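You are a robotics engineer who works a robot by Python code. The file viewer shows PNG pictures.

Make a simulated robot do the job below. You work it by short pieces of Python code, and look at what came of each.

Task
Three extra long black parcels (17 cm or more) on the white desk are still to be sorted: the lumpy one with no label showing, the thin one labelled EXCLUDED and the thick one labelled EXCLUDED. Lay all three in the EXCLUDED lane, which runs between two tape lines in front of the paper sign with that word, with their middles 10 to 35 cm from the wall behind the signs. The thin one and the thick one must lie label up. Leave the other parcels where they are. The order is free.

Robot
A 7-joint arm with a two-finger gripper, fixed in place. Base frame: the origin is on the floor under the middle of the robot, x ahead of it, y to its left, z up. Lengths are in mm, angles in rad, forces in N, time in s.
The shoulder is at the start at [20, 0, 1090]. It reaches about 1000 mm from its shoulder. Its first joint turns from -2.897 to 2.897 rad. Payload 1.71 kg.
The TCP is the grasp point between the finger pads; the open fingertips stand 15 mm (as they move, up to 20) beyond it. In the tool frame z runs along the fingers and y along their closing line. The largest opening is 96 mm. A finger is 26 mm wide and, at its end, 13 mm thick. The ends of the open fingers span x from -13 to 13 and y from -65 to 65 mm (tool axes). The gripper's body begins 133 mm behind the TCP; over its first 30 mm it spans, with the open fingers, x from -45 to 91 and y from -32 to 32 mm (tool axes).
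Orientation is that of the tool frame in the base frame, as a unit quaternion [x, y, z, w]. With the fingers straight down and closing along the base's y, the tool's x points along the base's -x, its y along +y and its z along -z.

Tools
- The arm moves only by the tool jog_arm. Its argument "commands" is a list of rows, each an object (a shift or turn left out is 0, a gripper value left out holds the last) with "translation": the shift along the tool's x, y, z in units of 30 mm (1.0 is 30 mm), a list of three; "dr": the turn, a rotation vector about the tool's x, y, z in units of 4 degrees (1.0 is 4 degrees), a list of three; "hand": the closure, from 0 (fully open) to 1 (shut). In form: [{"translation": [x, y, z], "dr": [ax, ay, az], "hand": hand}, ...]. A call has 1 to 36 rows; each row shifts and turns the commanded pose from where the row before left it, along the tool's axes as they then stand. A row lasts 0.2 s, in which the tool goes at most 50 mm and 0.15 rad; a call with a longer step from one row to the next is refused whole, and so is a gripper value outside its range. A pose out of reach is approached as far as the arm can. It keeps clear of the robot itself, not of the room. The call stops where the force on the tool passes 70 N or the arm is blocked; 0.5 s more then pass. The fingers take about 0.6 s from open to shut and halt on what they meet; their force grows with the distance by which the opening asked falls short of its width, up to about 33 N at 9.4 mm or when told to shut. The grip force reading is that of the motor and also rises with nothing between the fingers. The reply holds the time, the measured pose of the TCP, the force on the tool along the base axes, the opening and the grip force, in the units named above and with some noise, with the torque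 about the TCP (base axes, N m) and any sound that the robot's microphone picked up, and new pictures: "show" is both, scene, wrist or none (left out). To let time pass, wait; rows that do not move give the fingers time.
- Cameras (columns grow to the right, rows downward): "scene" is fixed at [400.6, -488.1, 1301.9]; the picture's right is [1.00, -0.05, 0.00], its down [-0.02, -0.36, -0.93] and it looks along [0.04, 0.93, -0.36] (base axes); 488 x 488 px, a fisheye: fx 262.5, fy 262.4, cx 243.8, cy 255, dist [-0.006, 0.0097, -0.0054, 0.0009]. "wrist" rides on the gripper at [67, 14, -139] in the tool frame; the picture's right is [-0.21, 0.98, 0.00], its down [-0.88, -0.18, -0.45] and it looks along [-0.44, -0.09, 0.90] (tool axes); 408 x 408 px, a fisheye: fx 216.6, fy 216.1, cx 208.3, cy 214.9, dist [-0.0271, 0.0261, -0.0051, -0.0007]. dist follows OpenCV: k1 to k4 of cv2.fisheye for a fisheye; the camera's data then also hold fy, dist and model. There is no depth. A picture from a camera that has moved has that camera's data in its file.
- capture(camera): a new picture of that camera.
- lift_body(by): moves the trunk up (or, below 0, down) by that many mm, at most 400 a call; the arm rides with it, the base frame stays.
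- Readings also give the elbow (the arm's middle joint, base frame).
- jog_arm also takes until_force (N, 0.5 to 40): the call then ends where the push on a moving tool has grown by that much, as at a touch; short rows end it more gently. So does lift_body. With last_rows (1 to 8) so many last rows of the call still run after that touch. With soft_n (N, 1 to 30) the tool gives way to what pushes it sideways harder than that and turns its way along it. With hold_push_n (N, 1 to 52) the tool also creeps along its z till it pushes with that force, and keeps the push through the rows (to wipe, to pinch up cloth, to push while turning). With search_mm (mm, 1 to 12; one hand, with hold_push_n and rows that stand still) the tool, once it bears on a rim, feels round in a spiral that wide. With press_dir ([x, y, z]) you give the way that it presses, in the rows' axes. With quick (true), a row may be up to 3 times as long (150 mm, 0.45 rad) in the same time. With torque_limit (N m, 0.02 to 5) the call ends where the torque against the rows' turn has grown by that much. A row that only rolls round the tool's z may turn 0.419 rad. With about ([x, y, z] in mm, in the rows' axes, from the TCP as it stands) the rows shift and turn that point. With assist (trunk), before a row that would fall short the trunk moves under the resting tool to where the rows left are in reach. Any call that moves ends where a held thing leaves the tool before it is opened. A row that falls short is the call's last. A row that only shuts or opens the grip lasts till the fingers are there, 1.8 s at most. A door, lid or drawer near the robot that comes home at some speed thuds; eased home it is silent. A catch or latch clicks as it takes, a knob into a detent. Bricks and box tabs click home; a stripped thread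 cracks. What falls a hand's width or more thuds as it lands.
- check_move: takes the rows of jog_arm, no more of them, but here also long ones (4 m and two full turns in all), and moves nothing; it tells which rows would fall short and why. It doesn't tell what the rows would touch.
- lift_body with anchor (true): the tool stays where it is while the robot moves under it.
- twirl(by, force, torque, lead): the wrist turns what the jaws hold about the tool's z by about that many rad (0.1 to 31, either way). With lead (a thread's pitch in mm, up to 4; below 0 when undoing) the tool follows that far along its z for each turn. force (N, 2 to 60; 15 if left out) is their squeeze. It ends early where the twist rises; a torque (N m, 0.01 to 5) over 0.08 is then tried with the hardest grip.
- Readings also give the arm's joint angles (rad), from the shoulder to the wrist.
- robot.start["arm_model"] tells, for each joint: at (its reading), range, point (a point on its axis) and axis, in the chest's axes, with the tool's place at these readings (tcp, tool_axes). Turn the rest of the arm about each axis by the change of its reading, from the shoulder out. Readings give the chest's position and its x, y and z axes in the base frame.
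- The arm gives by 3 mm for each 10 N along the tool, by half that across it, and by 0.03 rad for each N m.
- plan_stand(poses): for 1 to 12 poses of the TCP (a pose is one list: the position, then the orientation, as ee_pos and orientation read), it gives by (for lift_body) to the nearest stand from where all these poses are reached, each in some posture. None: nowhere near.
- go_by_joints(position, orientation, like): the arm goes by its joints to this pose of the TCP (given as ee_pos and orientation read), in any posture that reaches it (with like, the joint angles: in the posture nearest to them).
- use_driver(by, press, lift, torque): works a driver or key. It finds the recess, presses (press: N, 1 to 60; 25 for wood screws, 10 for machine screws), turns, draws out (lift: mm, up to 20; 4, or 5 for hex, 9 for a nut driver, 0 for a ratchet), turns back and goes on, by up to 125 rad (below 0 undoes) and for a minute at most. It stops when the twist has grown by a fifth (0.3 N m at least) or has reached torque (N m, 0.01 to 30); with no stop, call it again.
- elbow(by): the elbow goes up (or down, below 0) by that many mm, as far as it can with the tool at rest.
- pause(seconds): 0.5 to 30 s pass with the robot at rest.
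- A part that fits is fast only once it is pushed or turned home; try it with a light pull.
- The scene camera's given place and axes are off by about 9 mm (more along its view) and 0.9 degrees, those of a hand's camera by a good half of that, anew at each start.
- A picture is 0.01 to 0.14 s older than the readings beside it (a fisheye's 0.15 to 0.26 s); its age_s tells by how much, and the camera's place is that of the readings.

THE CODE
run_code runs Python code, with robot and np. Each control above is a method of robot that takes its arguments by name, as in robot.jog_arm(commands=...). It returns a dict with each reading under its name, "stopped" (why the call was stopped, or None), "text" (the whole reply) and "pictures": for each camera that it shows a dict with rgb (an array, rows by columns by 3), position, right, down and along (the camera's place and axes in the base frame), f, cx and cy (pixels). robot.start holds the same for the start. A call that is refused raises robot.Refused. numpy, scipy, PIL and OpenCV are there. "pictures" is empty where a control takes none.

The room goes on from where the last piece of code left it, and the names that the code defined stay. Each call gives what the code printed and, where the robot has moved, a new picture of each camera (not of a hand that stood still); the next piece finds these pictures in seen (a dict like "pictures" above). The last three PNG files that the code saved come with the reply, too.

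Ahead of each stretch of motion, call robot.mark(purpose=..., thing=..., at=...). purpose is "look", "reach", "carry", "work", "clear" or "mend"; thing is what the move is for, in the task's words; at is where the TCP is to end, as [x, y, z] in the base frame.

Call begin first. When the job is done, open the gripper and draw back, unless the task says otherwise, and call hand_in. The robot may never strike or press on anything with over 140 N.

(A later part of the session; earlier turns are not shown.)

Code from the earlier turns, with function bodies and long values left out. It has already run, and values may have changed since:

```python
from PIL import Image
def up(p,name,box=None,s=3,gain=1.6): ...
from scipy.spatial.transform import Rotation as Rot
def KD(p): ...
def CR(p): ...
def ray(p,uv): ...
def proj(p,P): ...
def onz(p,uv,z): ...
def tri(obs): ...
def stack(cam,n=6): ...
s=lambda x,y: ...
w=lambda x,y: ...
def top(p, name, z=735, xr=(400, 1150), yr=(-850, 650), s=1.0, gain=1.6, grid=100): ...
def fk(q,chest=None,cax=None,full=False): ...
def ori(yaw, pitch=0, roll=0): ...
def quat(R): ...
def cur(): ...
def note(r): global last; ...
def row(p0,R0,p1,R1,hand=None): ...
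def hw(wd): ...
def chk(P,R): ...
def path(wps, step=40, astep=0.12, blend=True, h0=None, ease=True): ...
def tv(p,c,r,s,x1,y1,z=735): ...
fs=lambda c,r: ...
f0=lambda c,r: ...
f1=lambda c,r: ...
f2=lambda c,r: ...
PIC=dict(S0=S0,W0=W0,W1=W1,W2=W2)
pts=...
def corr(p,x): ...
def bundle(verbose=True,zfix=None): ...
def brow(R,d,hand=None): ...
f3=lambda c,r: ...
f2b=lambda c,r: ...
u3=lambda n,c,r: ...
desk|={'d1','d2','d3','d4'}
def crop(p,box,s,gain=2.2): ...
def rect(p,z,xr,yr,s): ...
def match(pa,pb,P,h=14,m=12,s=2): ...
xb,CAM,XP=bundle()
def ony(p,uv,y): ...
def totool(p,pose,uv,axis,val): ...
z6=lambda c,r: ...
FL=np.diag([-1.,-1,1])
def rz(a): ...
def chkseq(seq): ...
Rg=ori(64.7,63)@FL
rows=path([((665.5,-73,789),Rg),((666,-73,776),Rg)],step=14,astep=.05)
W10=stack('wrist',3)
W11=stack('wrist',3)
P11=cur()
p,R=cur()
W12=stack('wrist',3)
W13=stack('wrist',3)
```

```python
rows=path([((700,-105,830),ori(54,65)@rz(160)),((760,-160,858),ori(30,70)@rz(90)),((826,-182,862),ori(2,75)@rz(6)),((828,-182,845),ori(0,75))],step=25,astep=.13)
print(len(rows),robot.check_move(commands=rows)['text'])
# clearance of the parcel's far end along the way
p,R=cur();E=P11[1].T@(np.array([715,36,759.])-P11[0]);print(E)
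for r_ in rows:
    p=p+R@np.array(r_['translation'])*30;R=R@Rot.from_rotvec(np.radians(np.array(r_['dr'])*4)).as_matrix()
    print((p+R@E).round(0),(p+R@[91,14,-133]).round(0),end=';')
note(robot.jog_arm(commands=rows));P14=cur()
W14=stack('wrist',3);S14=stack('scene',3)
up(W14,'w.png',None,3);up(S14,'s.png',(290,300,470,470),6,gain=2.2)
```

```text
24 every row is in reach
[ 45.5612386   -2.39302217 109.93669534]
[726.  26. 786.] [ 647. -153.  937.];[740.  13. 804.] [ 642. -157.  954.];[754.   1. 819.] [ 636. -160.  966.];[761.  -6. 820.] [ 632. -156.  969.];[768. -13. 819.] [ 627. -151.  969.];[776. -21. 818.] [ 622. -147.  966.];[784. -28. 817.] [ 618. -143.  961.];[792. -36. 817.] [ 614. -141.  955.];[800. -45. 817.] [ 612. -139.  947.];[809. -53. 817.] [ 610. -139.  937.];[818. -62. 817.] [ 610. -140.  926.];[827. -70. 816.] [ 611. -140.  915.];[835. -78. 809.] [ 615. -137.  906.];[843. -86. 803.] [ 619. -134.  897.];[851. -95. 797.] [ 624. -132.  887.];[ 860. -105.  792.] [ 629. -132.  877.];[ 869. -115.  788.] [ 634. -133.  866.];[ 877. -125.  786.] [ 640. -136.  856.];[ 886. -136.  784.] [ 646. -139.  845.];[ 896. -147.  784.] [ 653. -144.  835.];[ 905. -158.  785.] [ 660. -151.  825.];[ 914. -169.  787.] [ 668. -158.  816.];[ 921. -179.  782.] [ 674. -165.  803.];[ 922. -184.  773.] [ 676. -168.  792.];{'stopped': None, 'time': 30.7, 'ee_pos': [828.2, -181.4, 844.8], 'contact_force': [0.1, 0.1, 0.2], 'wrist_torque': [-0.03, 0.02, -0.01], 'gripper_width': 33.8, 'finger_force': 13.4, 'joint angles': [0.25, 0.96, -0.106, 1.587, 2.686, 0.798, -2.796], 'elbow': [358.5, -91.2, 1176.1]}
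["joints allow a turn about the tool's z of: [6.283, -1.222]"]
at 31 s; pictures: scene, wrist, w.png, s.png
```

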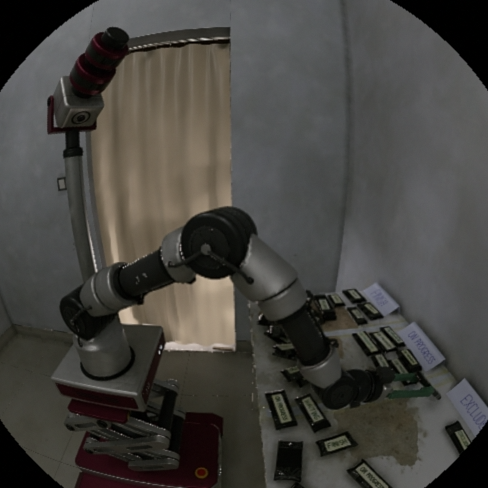

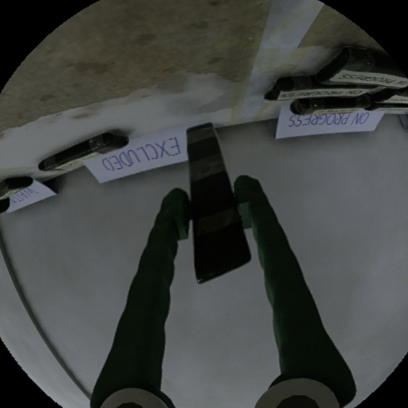

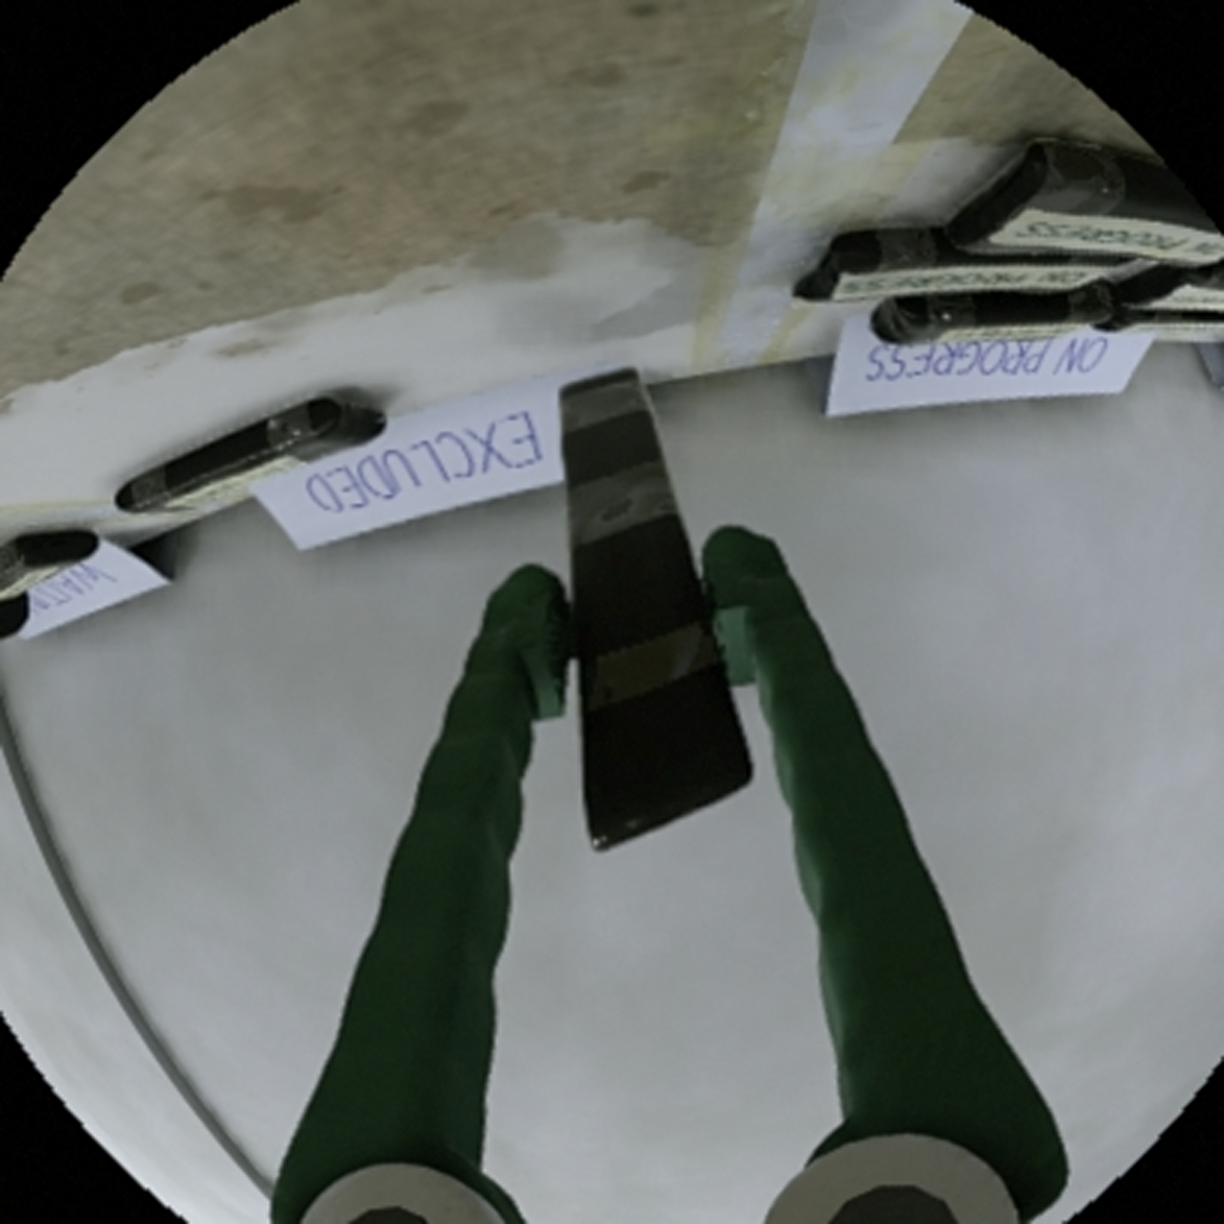

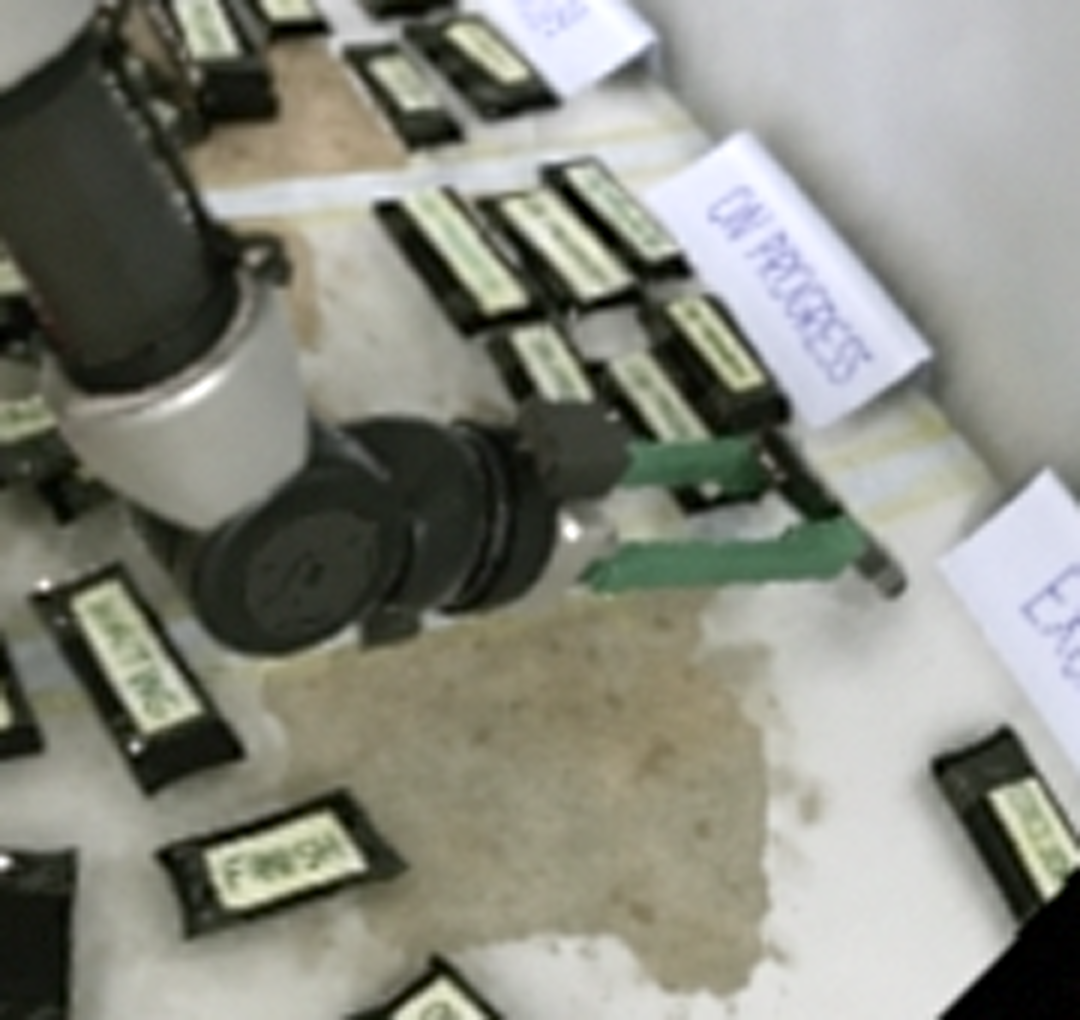

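```python
def lay(r,p):
    R=ori(0,p);C=np.array([922-109*np.cos(np.radians(r)),-182,757+109*np.sin(np.radians(r))])
    return (C-R@[-3.5,0,13],R)
print([lay(*a)[0].round(1) for a in[(42,75),(30,70),(20,65),(10,59),(5,56)]])
rows=path([lay(42,75),lay(30,70)],step=6,astep=.03)
print(len(rows),robot.check_move(commands=rows)['text'])
note(robot.jog_arm(commands=rows,until_force=5))
W15=stack('wrist',3);S15=stack('scene',3)
Image.fromarray(np.hstack([crop(q,(150,100,285,320),4,2.8) for q in(W14,W15)])).save('b.png');up(S15,'s.png',(350,350,470,450),8,gain=2.2)
```

```text
[array([ 827.5, -182. ,  829.9]), array([ 814.2, -182. ,  812.7]), array([ 806.3, -182. ,  796.6]), array([ 801.7, -182. ,  779.6]), array([ 800.7, -182. ,  770.9])]
8 every row is in reach
{'stopped': None, 'time': 32.8, 'ee_pos': [814.5, -182.0, 814.2], 'contact_force': [-0.1, -0.4, 1.6], 'wrist_torque': [-0.03, -0.2, -0.02], 'gripper_width': 33.8, 'finger_force': 13.3, 'joint angles': [0.164, 0.986, -0.25, 1.607, 2.637, 0.799, -2.665], 'elbow': [367.7, -69.7, 1169.5]}
["joints allow a turn about the tool's z of: [6.283, -1.396]"]
at 33 s; pictures: scene, wrist, b.png, s.png
```

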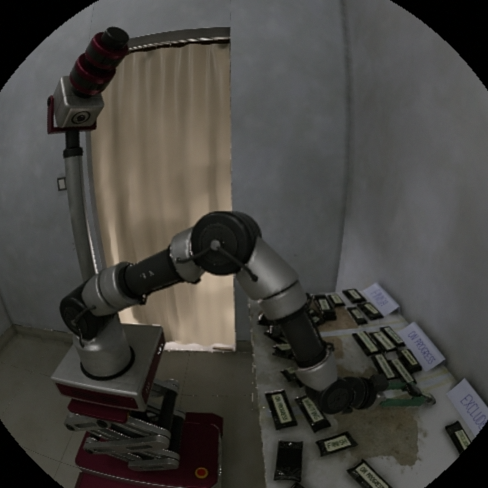

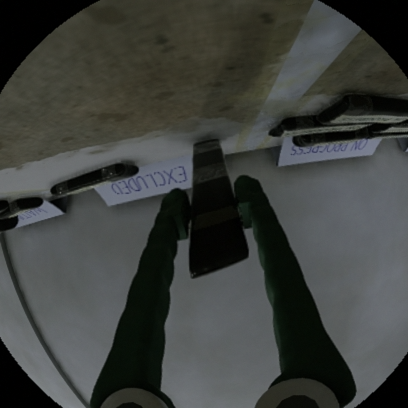

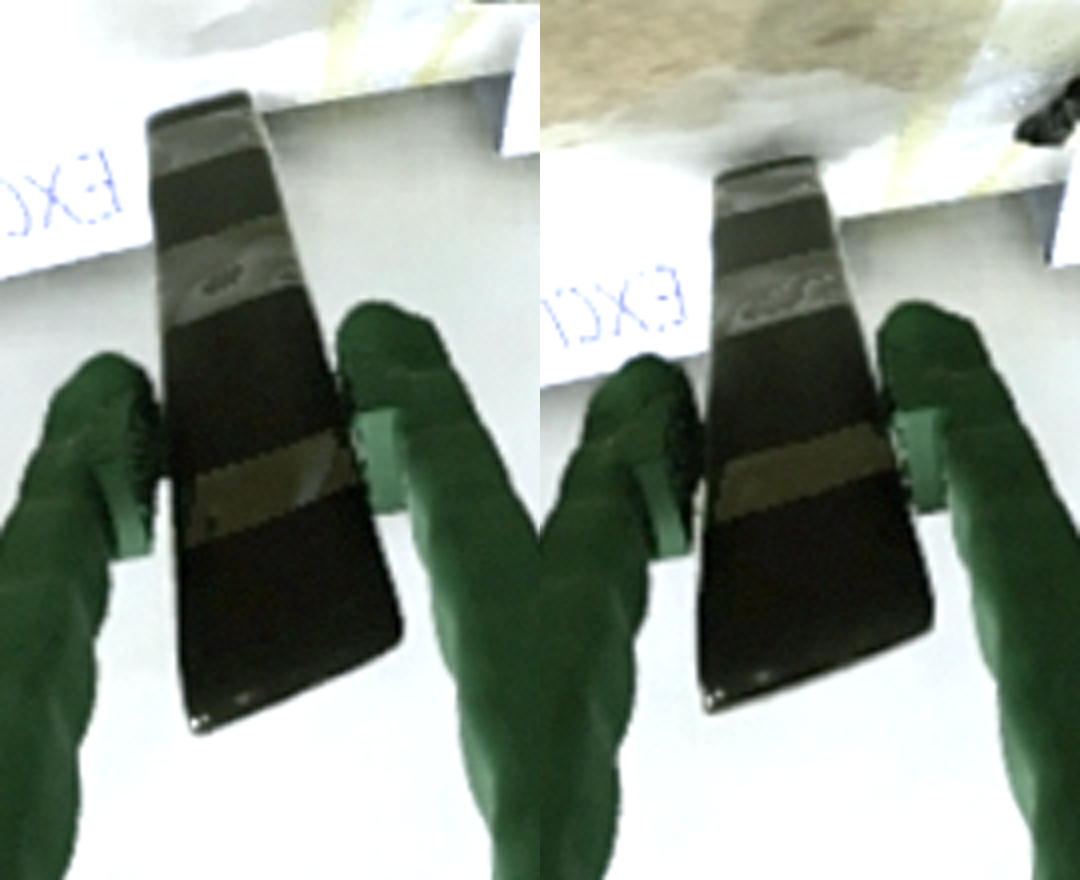

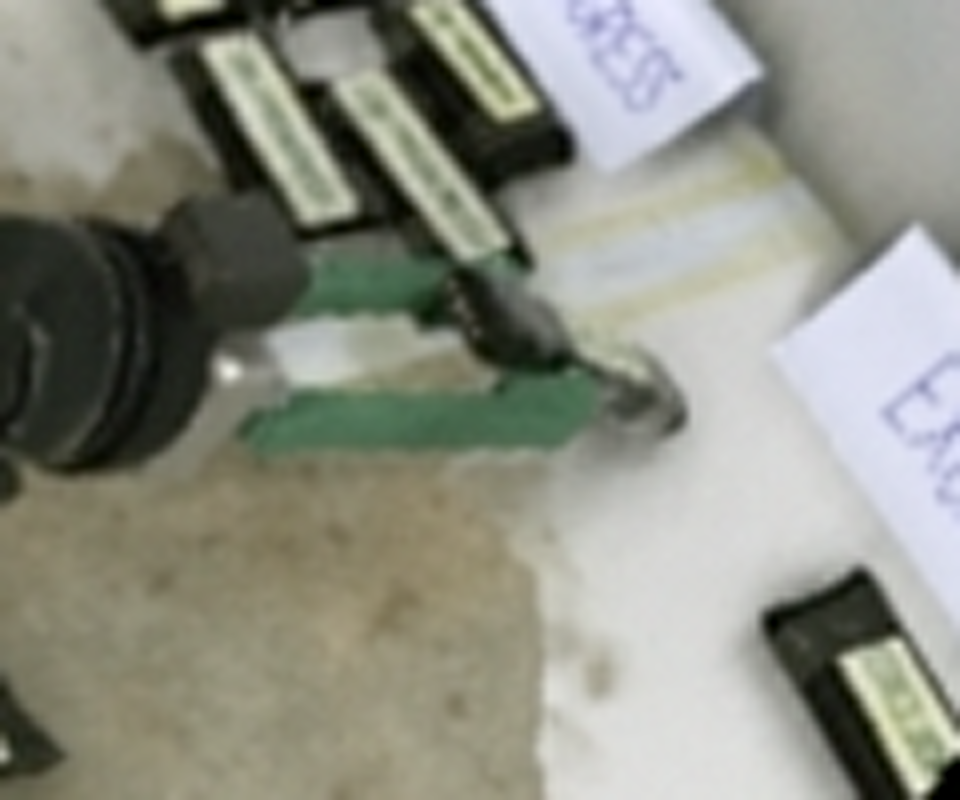

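```python
rows=path([lay(19,64)],step=6,astep=.03)
print(len(rows),robot.check_move(commands=rows)['text'])
note(robot.jog_arm(commands=rows,until_force=4))
W16=stack('wrist',3);S16=stack('scene',3)
Image.fromarray(np.hstack([crop(q,(150,100,285,320),4,2.8) for q in(W15,W16)])).save('b.png');up(S16,'s.png',(350,350,470,450),8,gain=2.2)
```

```text
5 every row is in reach
{'stopped': None, 'time': 34.3, 'ee_pos': [804.6, -182.7, 793.2], 'contact_force': [0.3, 0.4, 0.7], 'wrist_torque': [0.01, 0.02, -0.03], 'gripper_width': 33.8, 'finger_force': 12.2, 'joint angles': [0.168, 0.976, -0.243, 1.6, 2.545, 0.675, -2.595], 'elbow': [369.2, -68.0, 1171.9]}
["joints allow a turn about the tool's z of: [6.283, -1.745]"]
at 34 s; pictures: scene, wrist, b.png, s.png
```

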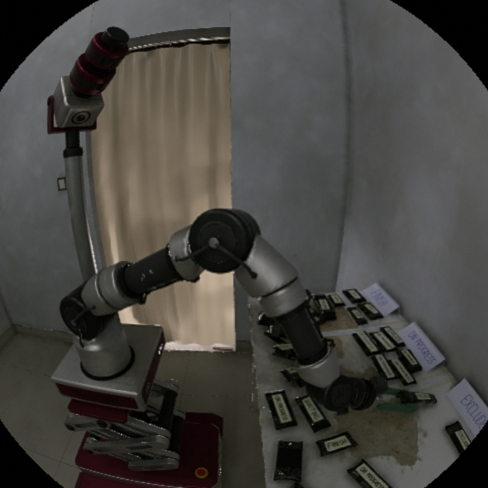

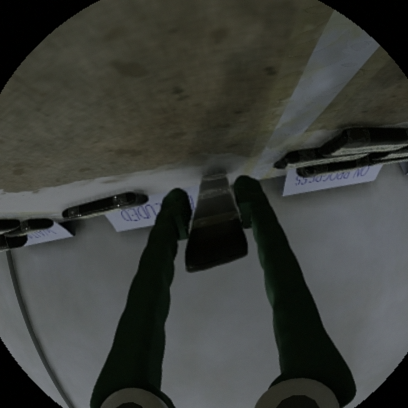

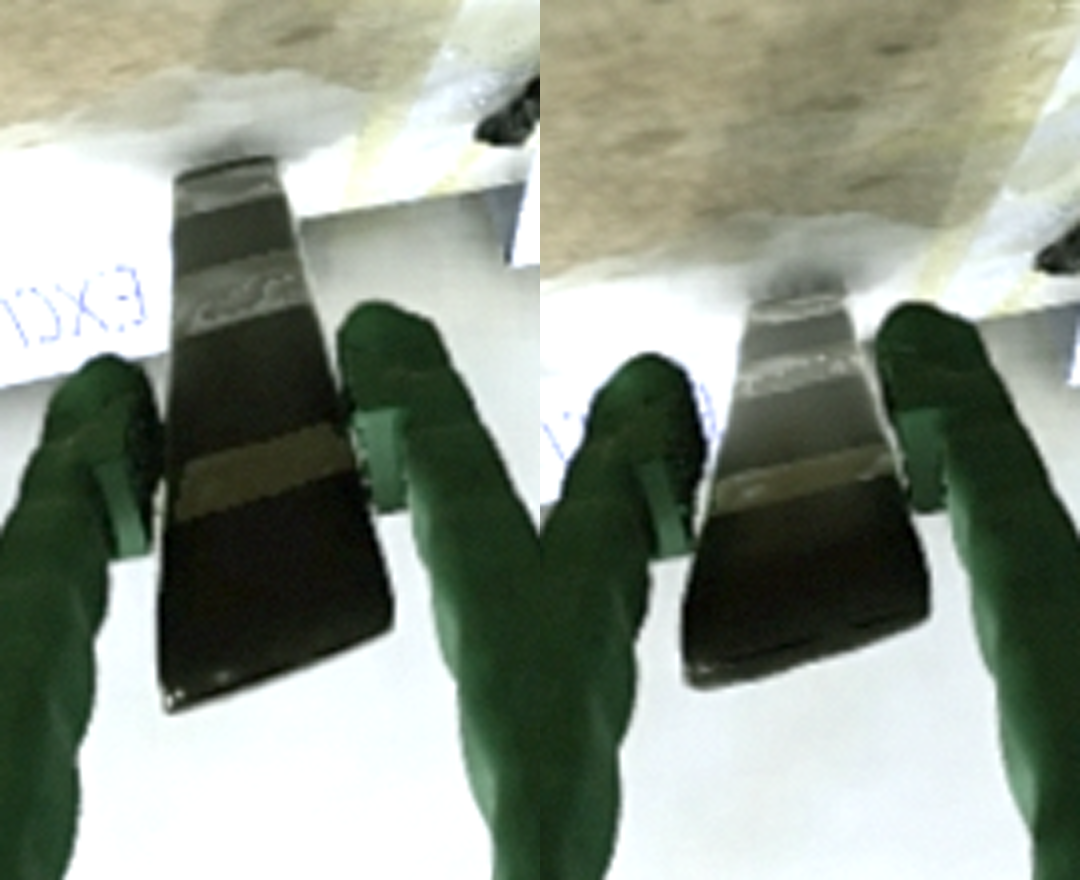

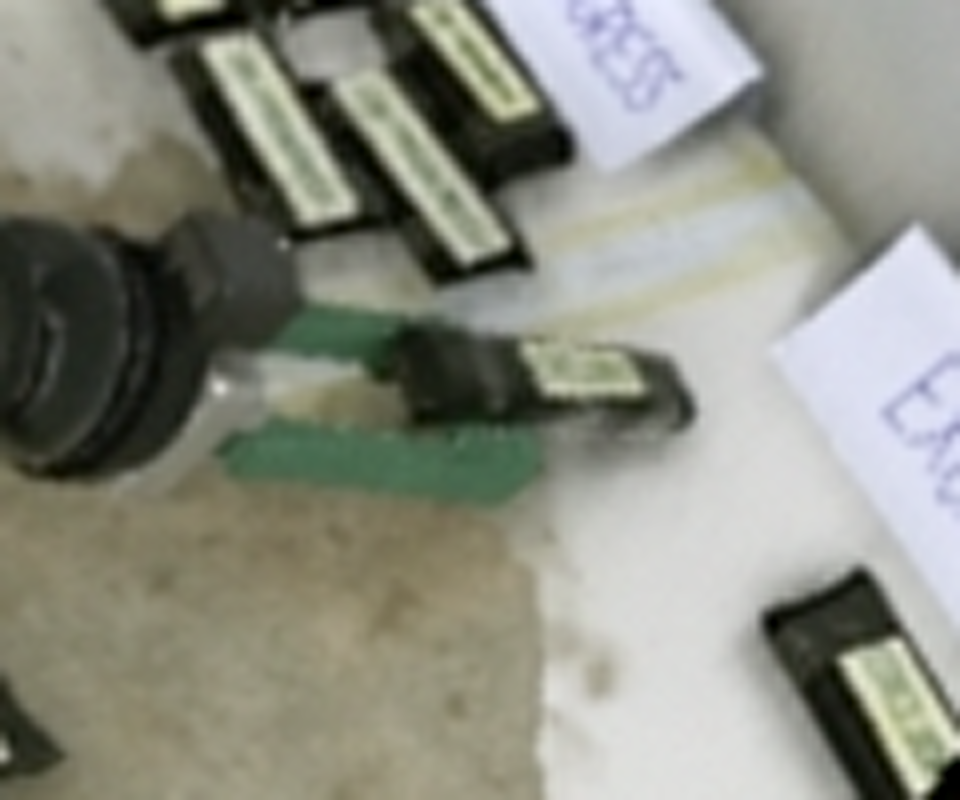

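```python
rows=path([lay(10,58),(np.array([801,-182,770.]),ori(0,54))],step=7,astep=.04)
rows[0]['hand']=hw(31.5)
print(len(rows),robot.check_move(commands=rows)['text'])
note(robot.jog_arm(commands=rows,until_force=3))
W17=stack('wrist',3);S17=stack('scene',3)
Image.fromarray(np.hstack([crop(q,(150,100,285,320),4,2.8) for q in(W16,W17)])).save('b.png');up(S17,'s.png',(350,350,470,450),8,gain=2.2)
```

```text
6 every row is in reach
{'stopped': None, 'time': 36.5, 'ee_pos': [800.6, -182.5, 771.5], 'contact_force': [0.4, 0.3, 0.0], 'wrist_torque': [0.02, -0.03, 0.02], 'gripper_width': 34.0, 'finger_force': 5.2, 'joint angles': [0.201, 0.97, -0.18, 1.534, 2.327, 0.469, -2.435], 'elbow': [364.1, -78.0, 1173.0]}
["joints allow a turn about the tool's z of: [6.283, -2.094]"]
at 36 s; pictures: scene, wrist, b.png, s.png
```

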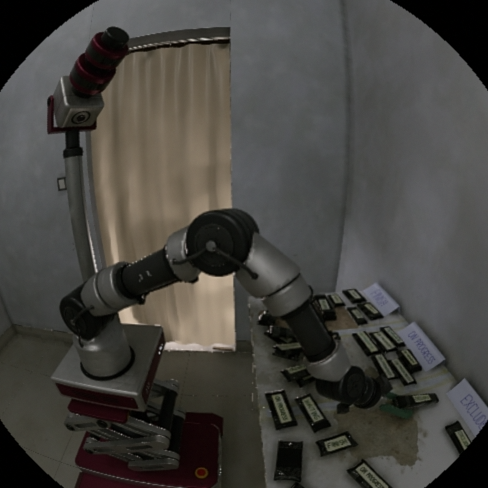

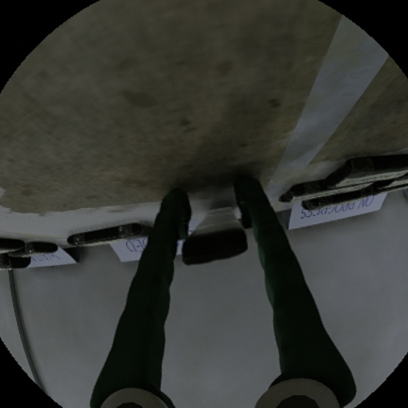

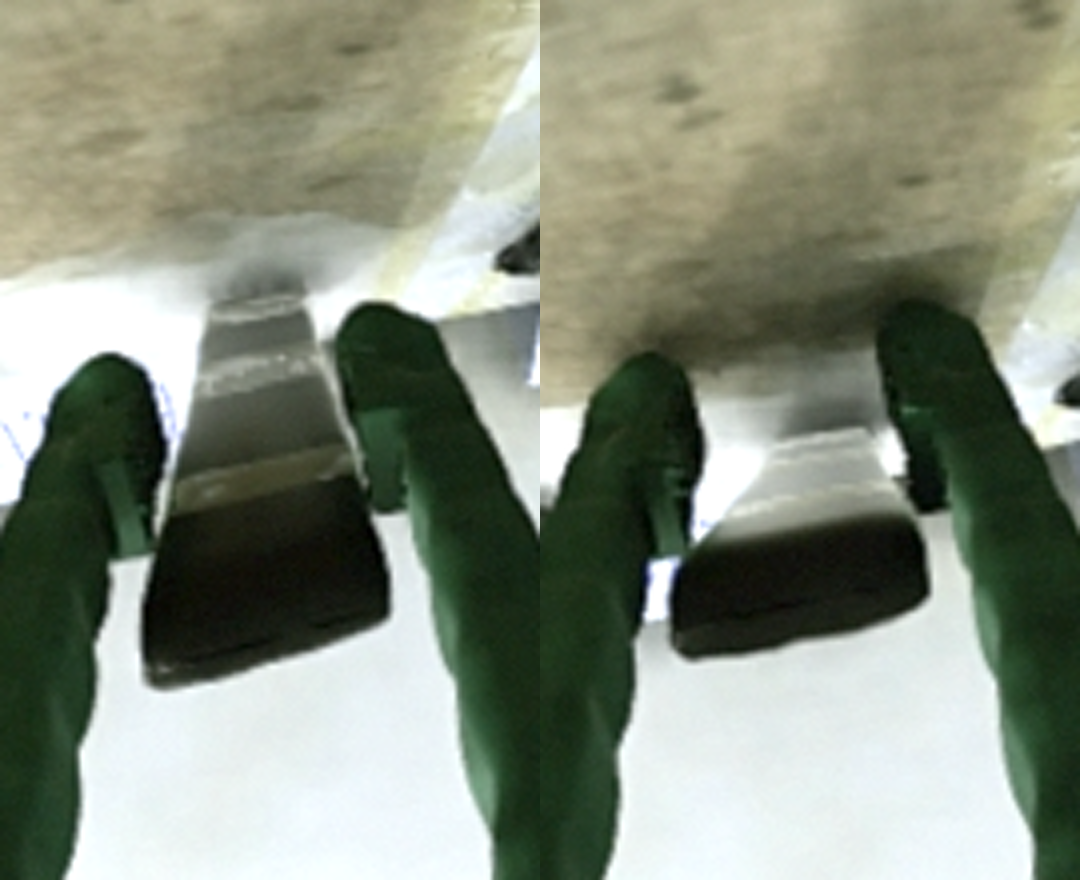

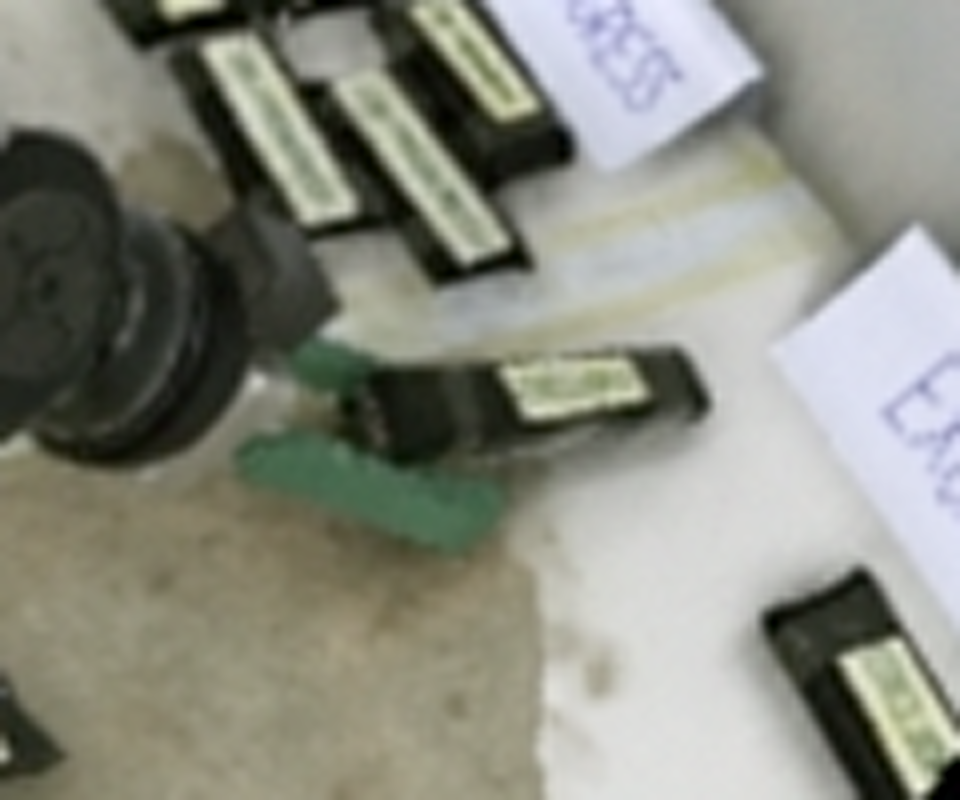

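```python
robot.mark(purpose='clear',thing='thin parcel labelled EXCLUDED',at=[795,-180,810])
note(robot.jog_arm(commands=[{'hand':hw(56)},{}]))
W18=stack('wrist',3);S18=stack('scene',3)
up(S18,'s.png',(350,350,470,450),8,gain=2.2)
```

```text
{'stopped': None, 'time': 37.2, 'ee_pos': [800.8, -182.6, 771.4], 'contact_force': [-0.2, -0.6, 0.5], 'wrist_torque': [0.04, 0.01, 0.0], 'gripper_width': 56.1, 'finger_force': 0.0, 'joint angles': [0.204, 0.97, -0.176, 1.531, 2.318, 0.468, -2.431], 'elbow': [363.6, -77.1, 1176.1]}
['mean force: [-0.13, 0.06, -0.23]', "joints allow a turn about the tool's z of: [6.283, -2.094]"]
at 37 s; pictures: scene, wrist, s.png
```

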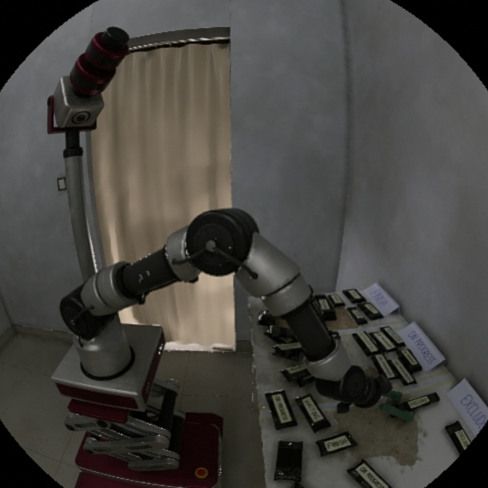

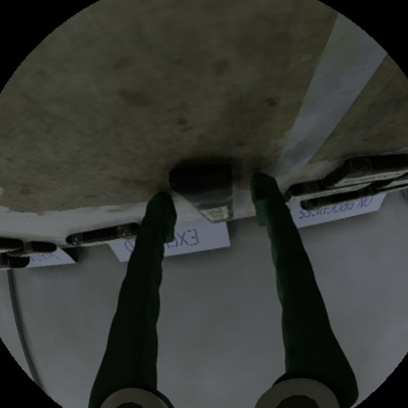

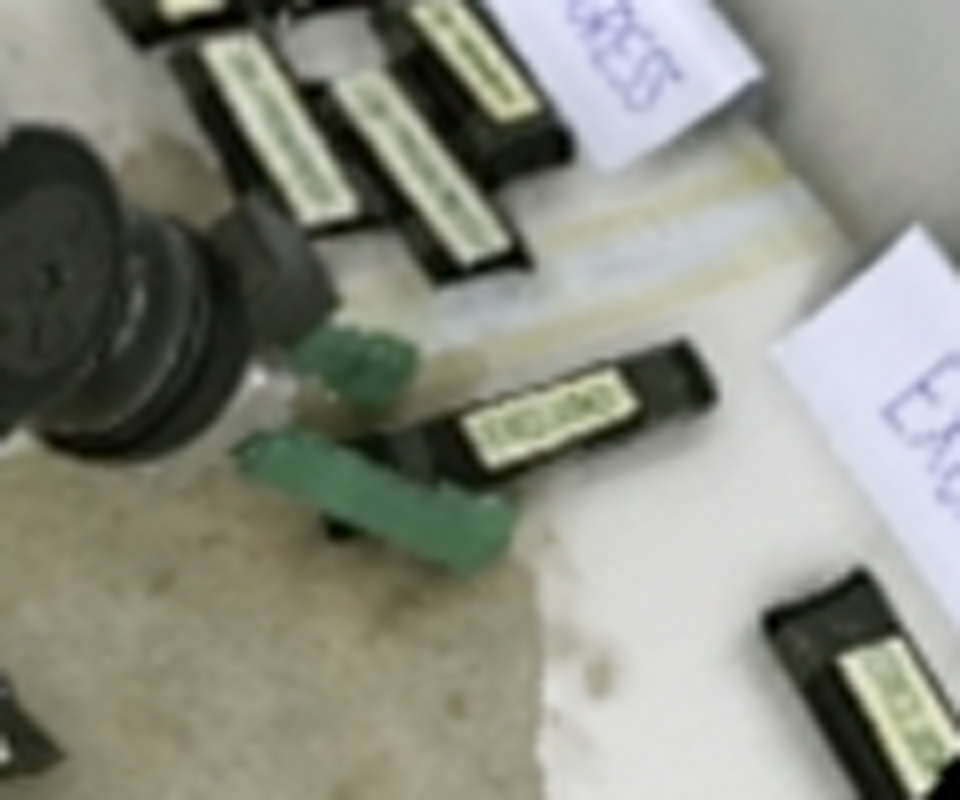

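```python
robot.mark(purpose='reach',thing='lumpy parcel with no label',at=[535,312,850])
rows=path([((797,-182,825),ori(2,52),56),((680,50,880),ori(45,36),66),((535,312,850),ori(65,20),76)],step=40,astep=.13)
print(len(rows),robot.check_move(commands=rows)['text'])
note(robot.jog_arm(commands=rows));P19=cur()
W19=stack('wrist');S19=stack('scene')
up(W19,'w.png',None,3,gain=2)
top(corr(W19,xb[:6]),'tw.png',z=765,xr=(440,880),yr=(140,480),s=3,grid=50,gain=2.2)
top(corr(S19,xb[6:12]),'ts.png',z=760,xr=(420,1120),yr=(-450,550),s=1.4,grid=50)
```

```text
17 every row is in reach
{'stopped': None, 'time': 41.6, 'ee_pos': [534.5, 312.7, 850.4], 'contact_force': [-0.9, 0.0, 0.2], 'wrist_torque': [0.04, 0.04, 0.0], 'gripper_width': 75.8, 'finger_force': 0.1, 'joint angles': [-0.627, 0.557, -0.211, 1.775, 0.578, 0.602, -1.121], 'elbow': [224.7, 135.4, 1301.2]}
["joints allow a turn about the tool's z of: [4.538, -3.142]"]
at 42 s; pictures: scene, wrist, w.png, tw.png, ts.png
```

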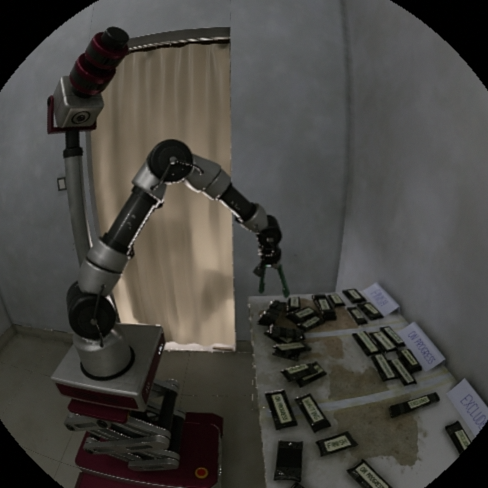

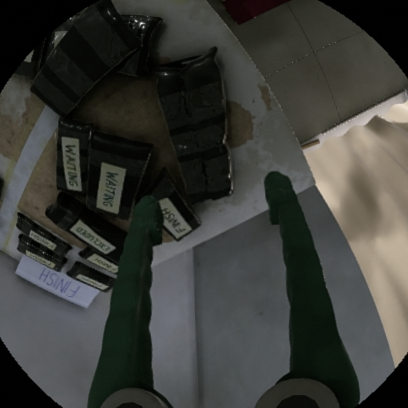

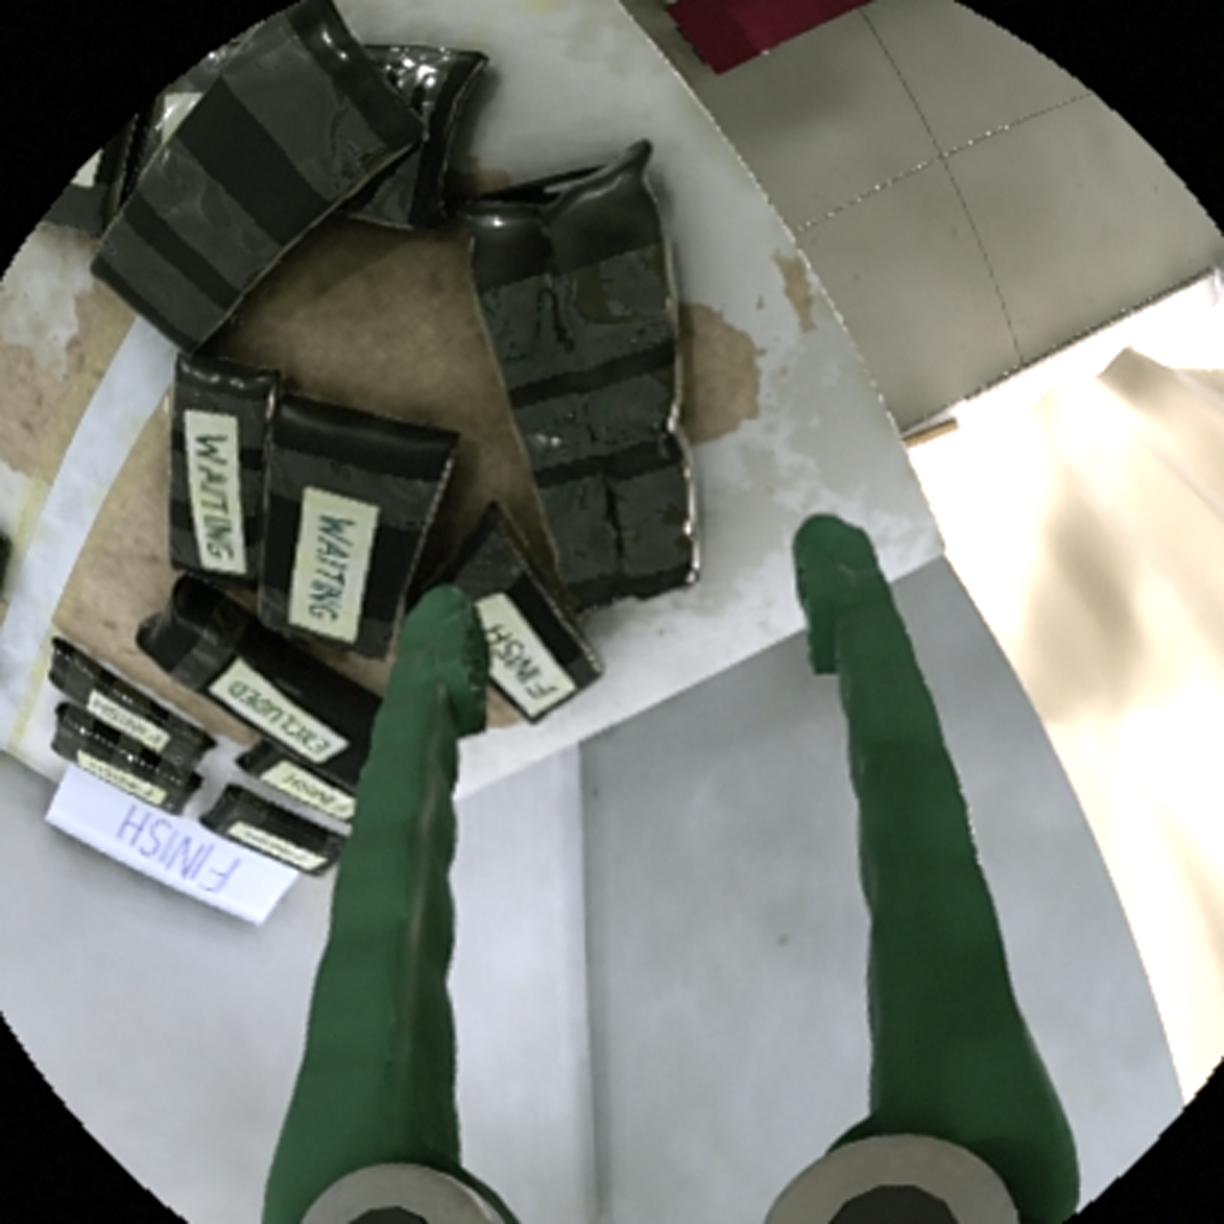

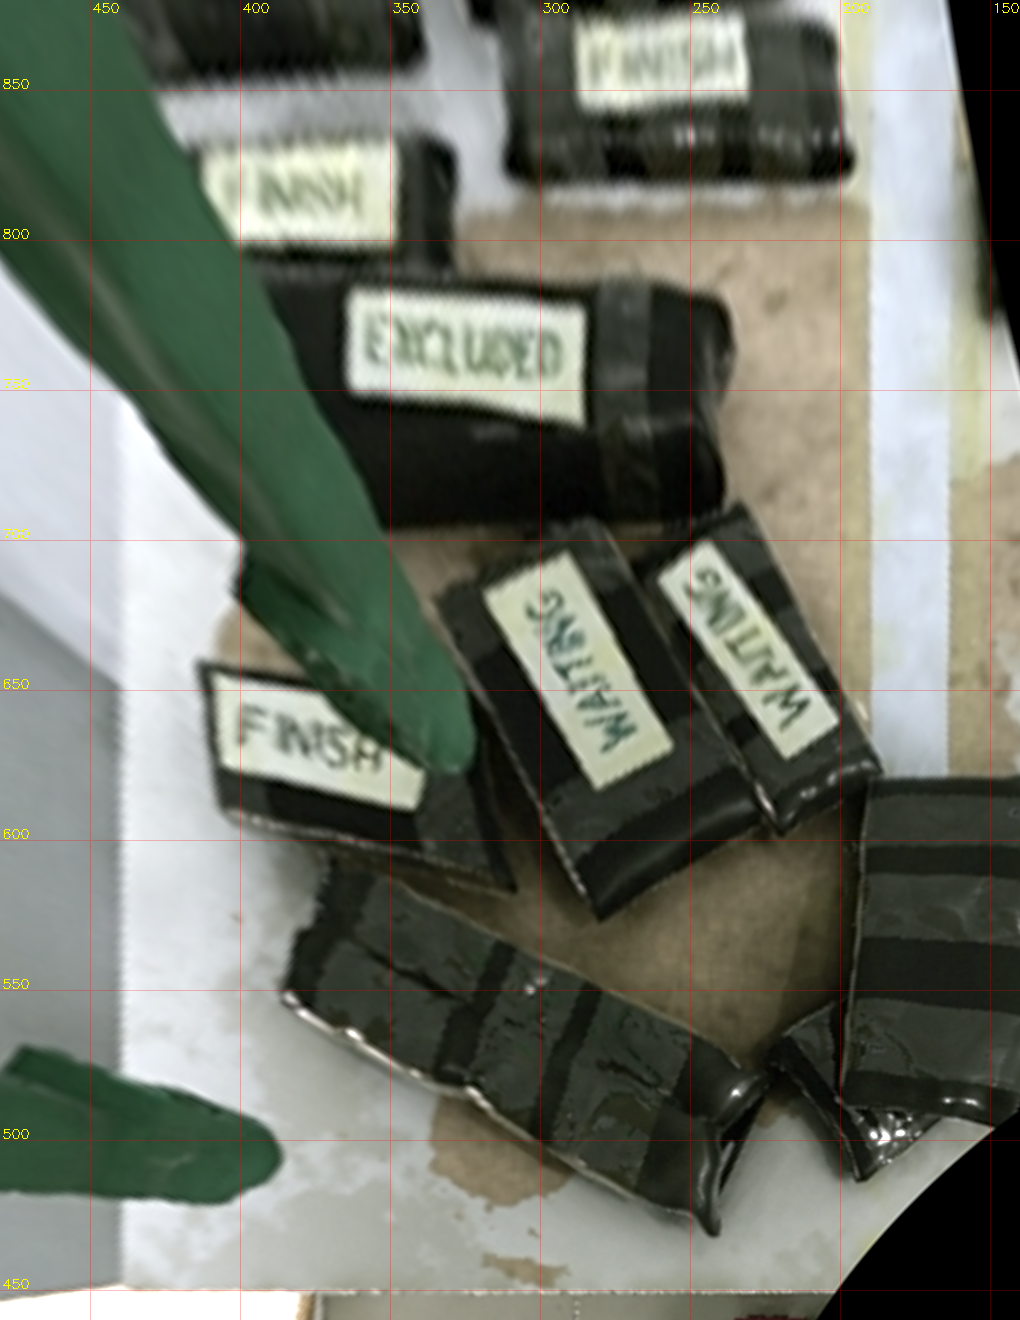

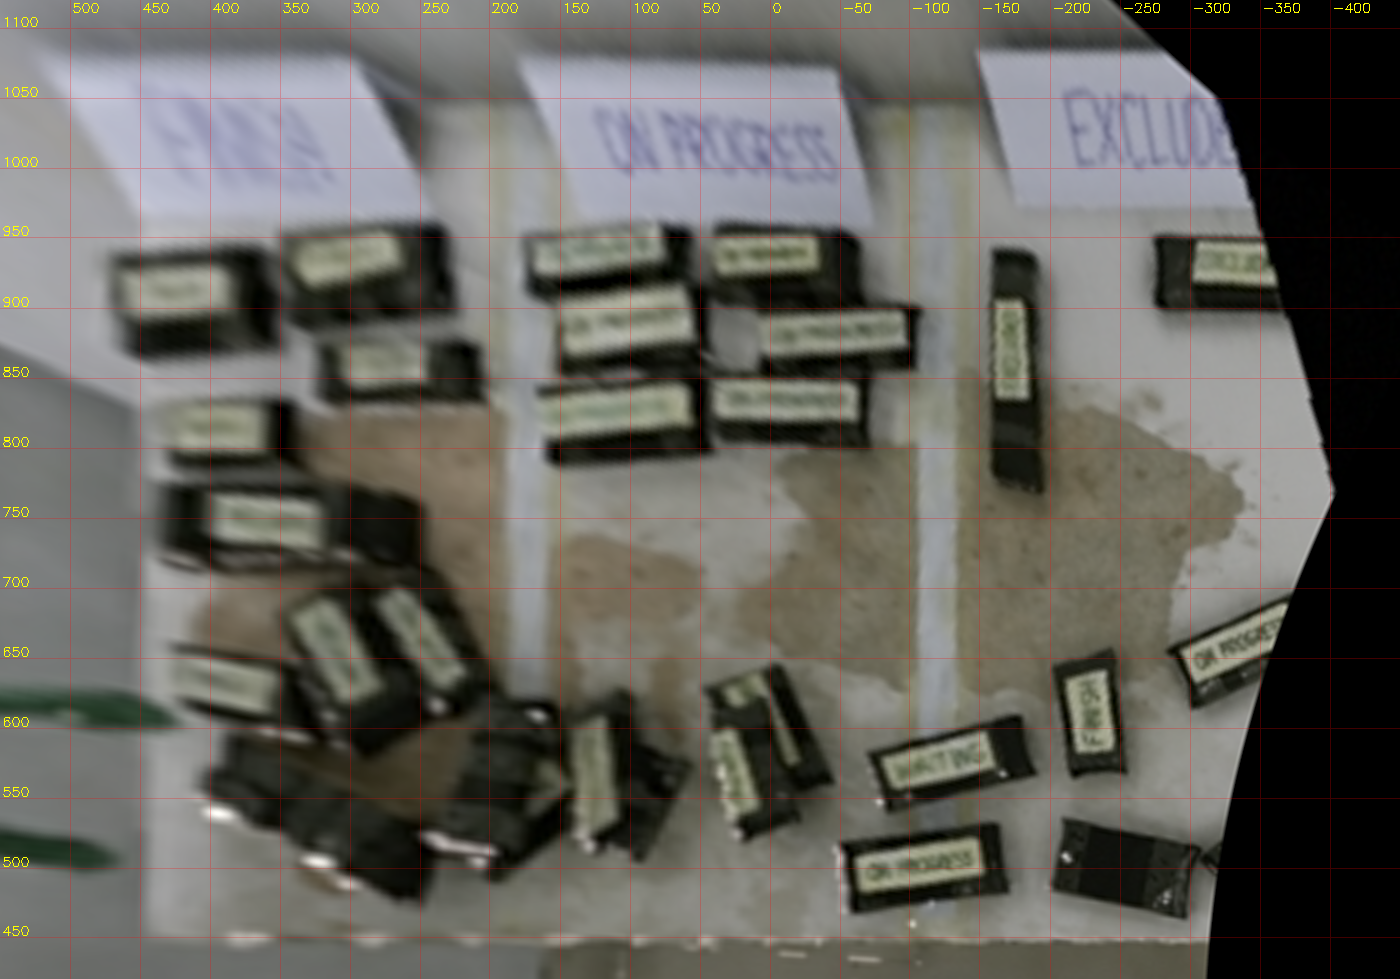

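```python
c19=corr(W19,xb[:6]);cs=corr(S19,xb[6:12])
g=lambda c,r:('W19',tv(c19,c,r,3,880,480,765));h=lambda c,r:('S0',tv(cs,c,r,1.4,1120,550,760))
PIC['W19']=W19
pts['staincorner'].append(g(868,205));pts['thicklabel'].append(g(467,355));pts['fin2'].append(g(300,197))
pts.update(w1=[g(578,670),h(335,646)],w2=[g(748,650),h(421,635)],f3=[g(661,60),h(385,358)],dc=[g(122,1292),h(145,938)]);desk.add('dc')
xb2,CAM2,XP2=bundle(False,zfix=750)
for k in('thicklabel','fin2','w1','w2','f3','dc','staincorner'):print(k,XP2[k].round(1))
robot.mark(purpose='reach',thing='lumpy parcel with no label',at=[522,285,769])
rows=path([((522,286,803),ori(62.5,10),74)],step=22,astep=.08)
note(robot.jog_arm(commands=rows));P20=cur()
W20=stack('wrist');up(W20,'w.png',None,3,gain=2)
top(corr(W20,xb[:6]),'tw.png',z=765,xr=(440,880),yr=(140,480),s=3,grid=50,gain=2.2)
```

```text
wrist [ 2.17  5.34 12.08 -0.1  -0.12 -0.39] scene [-1.02 -0.39  5.14 -0.44 -0.64 -0.16] desk 750.7 1.0 cost 39.521624804938924
[[ 0.25 -0.01  0.52  0.06 -0.05  0.02]
 [-0.4  -0.28  0.06  0.05 -0.1  -0.17]
 [-1.44  0.24  0.06 -0.04 -0.08 -0.06]
 [-0.91  1.42 -1.05 -0.01 -0.21 -0.  ]
 [ 0.66 -0.99  0.54  0.09  0.03  0.12]
 [ 1.05  0.64  0.47 -0.12  0.19 -0.03]
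 [ 0.63 -1.13 -0.61  0.    0.05  0.07]
 [ 0.14  0.52  0.42 -0.06  0.13 -0.07]]
thicklabel [727.5 317.  783.9]
fin2 [802.1 379.4 766.5]
w1 [647.7 288.2 770.2]
w2 [657.9 234.6 766.3]
f3 [853.9 264.3 763.3]
dc [447.1 452.5 750.7]
staincorner [827.2 194.8 750.9]
{'stopped': None, 'time': 42.9, 'ee_pos': [521.0, 285.5, 802.9], 'contact_force': [-0.1, 0.7, -0.5], 'wrist_torque': [0.0, 0.02, 0.0], 'gripper_width': 73.4, 'finger_force': 0.1, 'joint angles': [-0.705, 0.642, -0.307, 1.766, 0.468, 0.653, -0.983], 'elbow': [232.5, 167.6, 1279.5]}
["joints allow a turn about the tool's z of: [4.538, -3.142]"]
at 43 s; pictures: scene, wrist, w.png, tw.png
```

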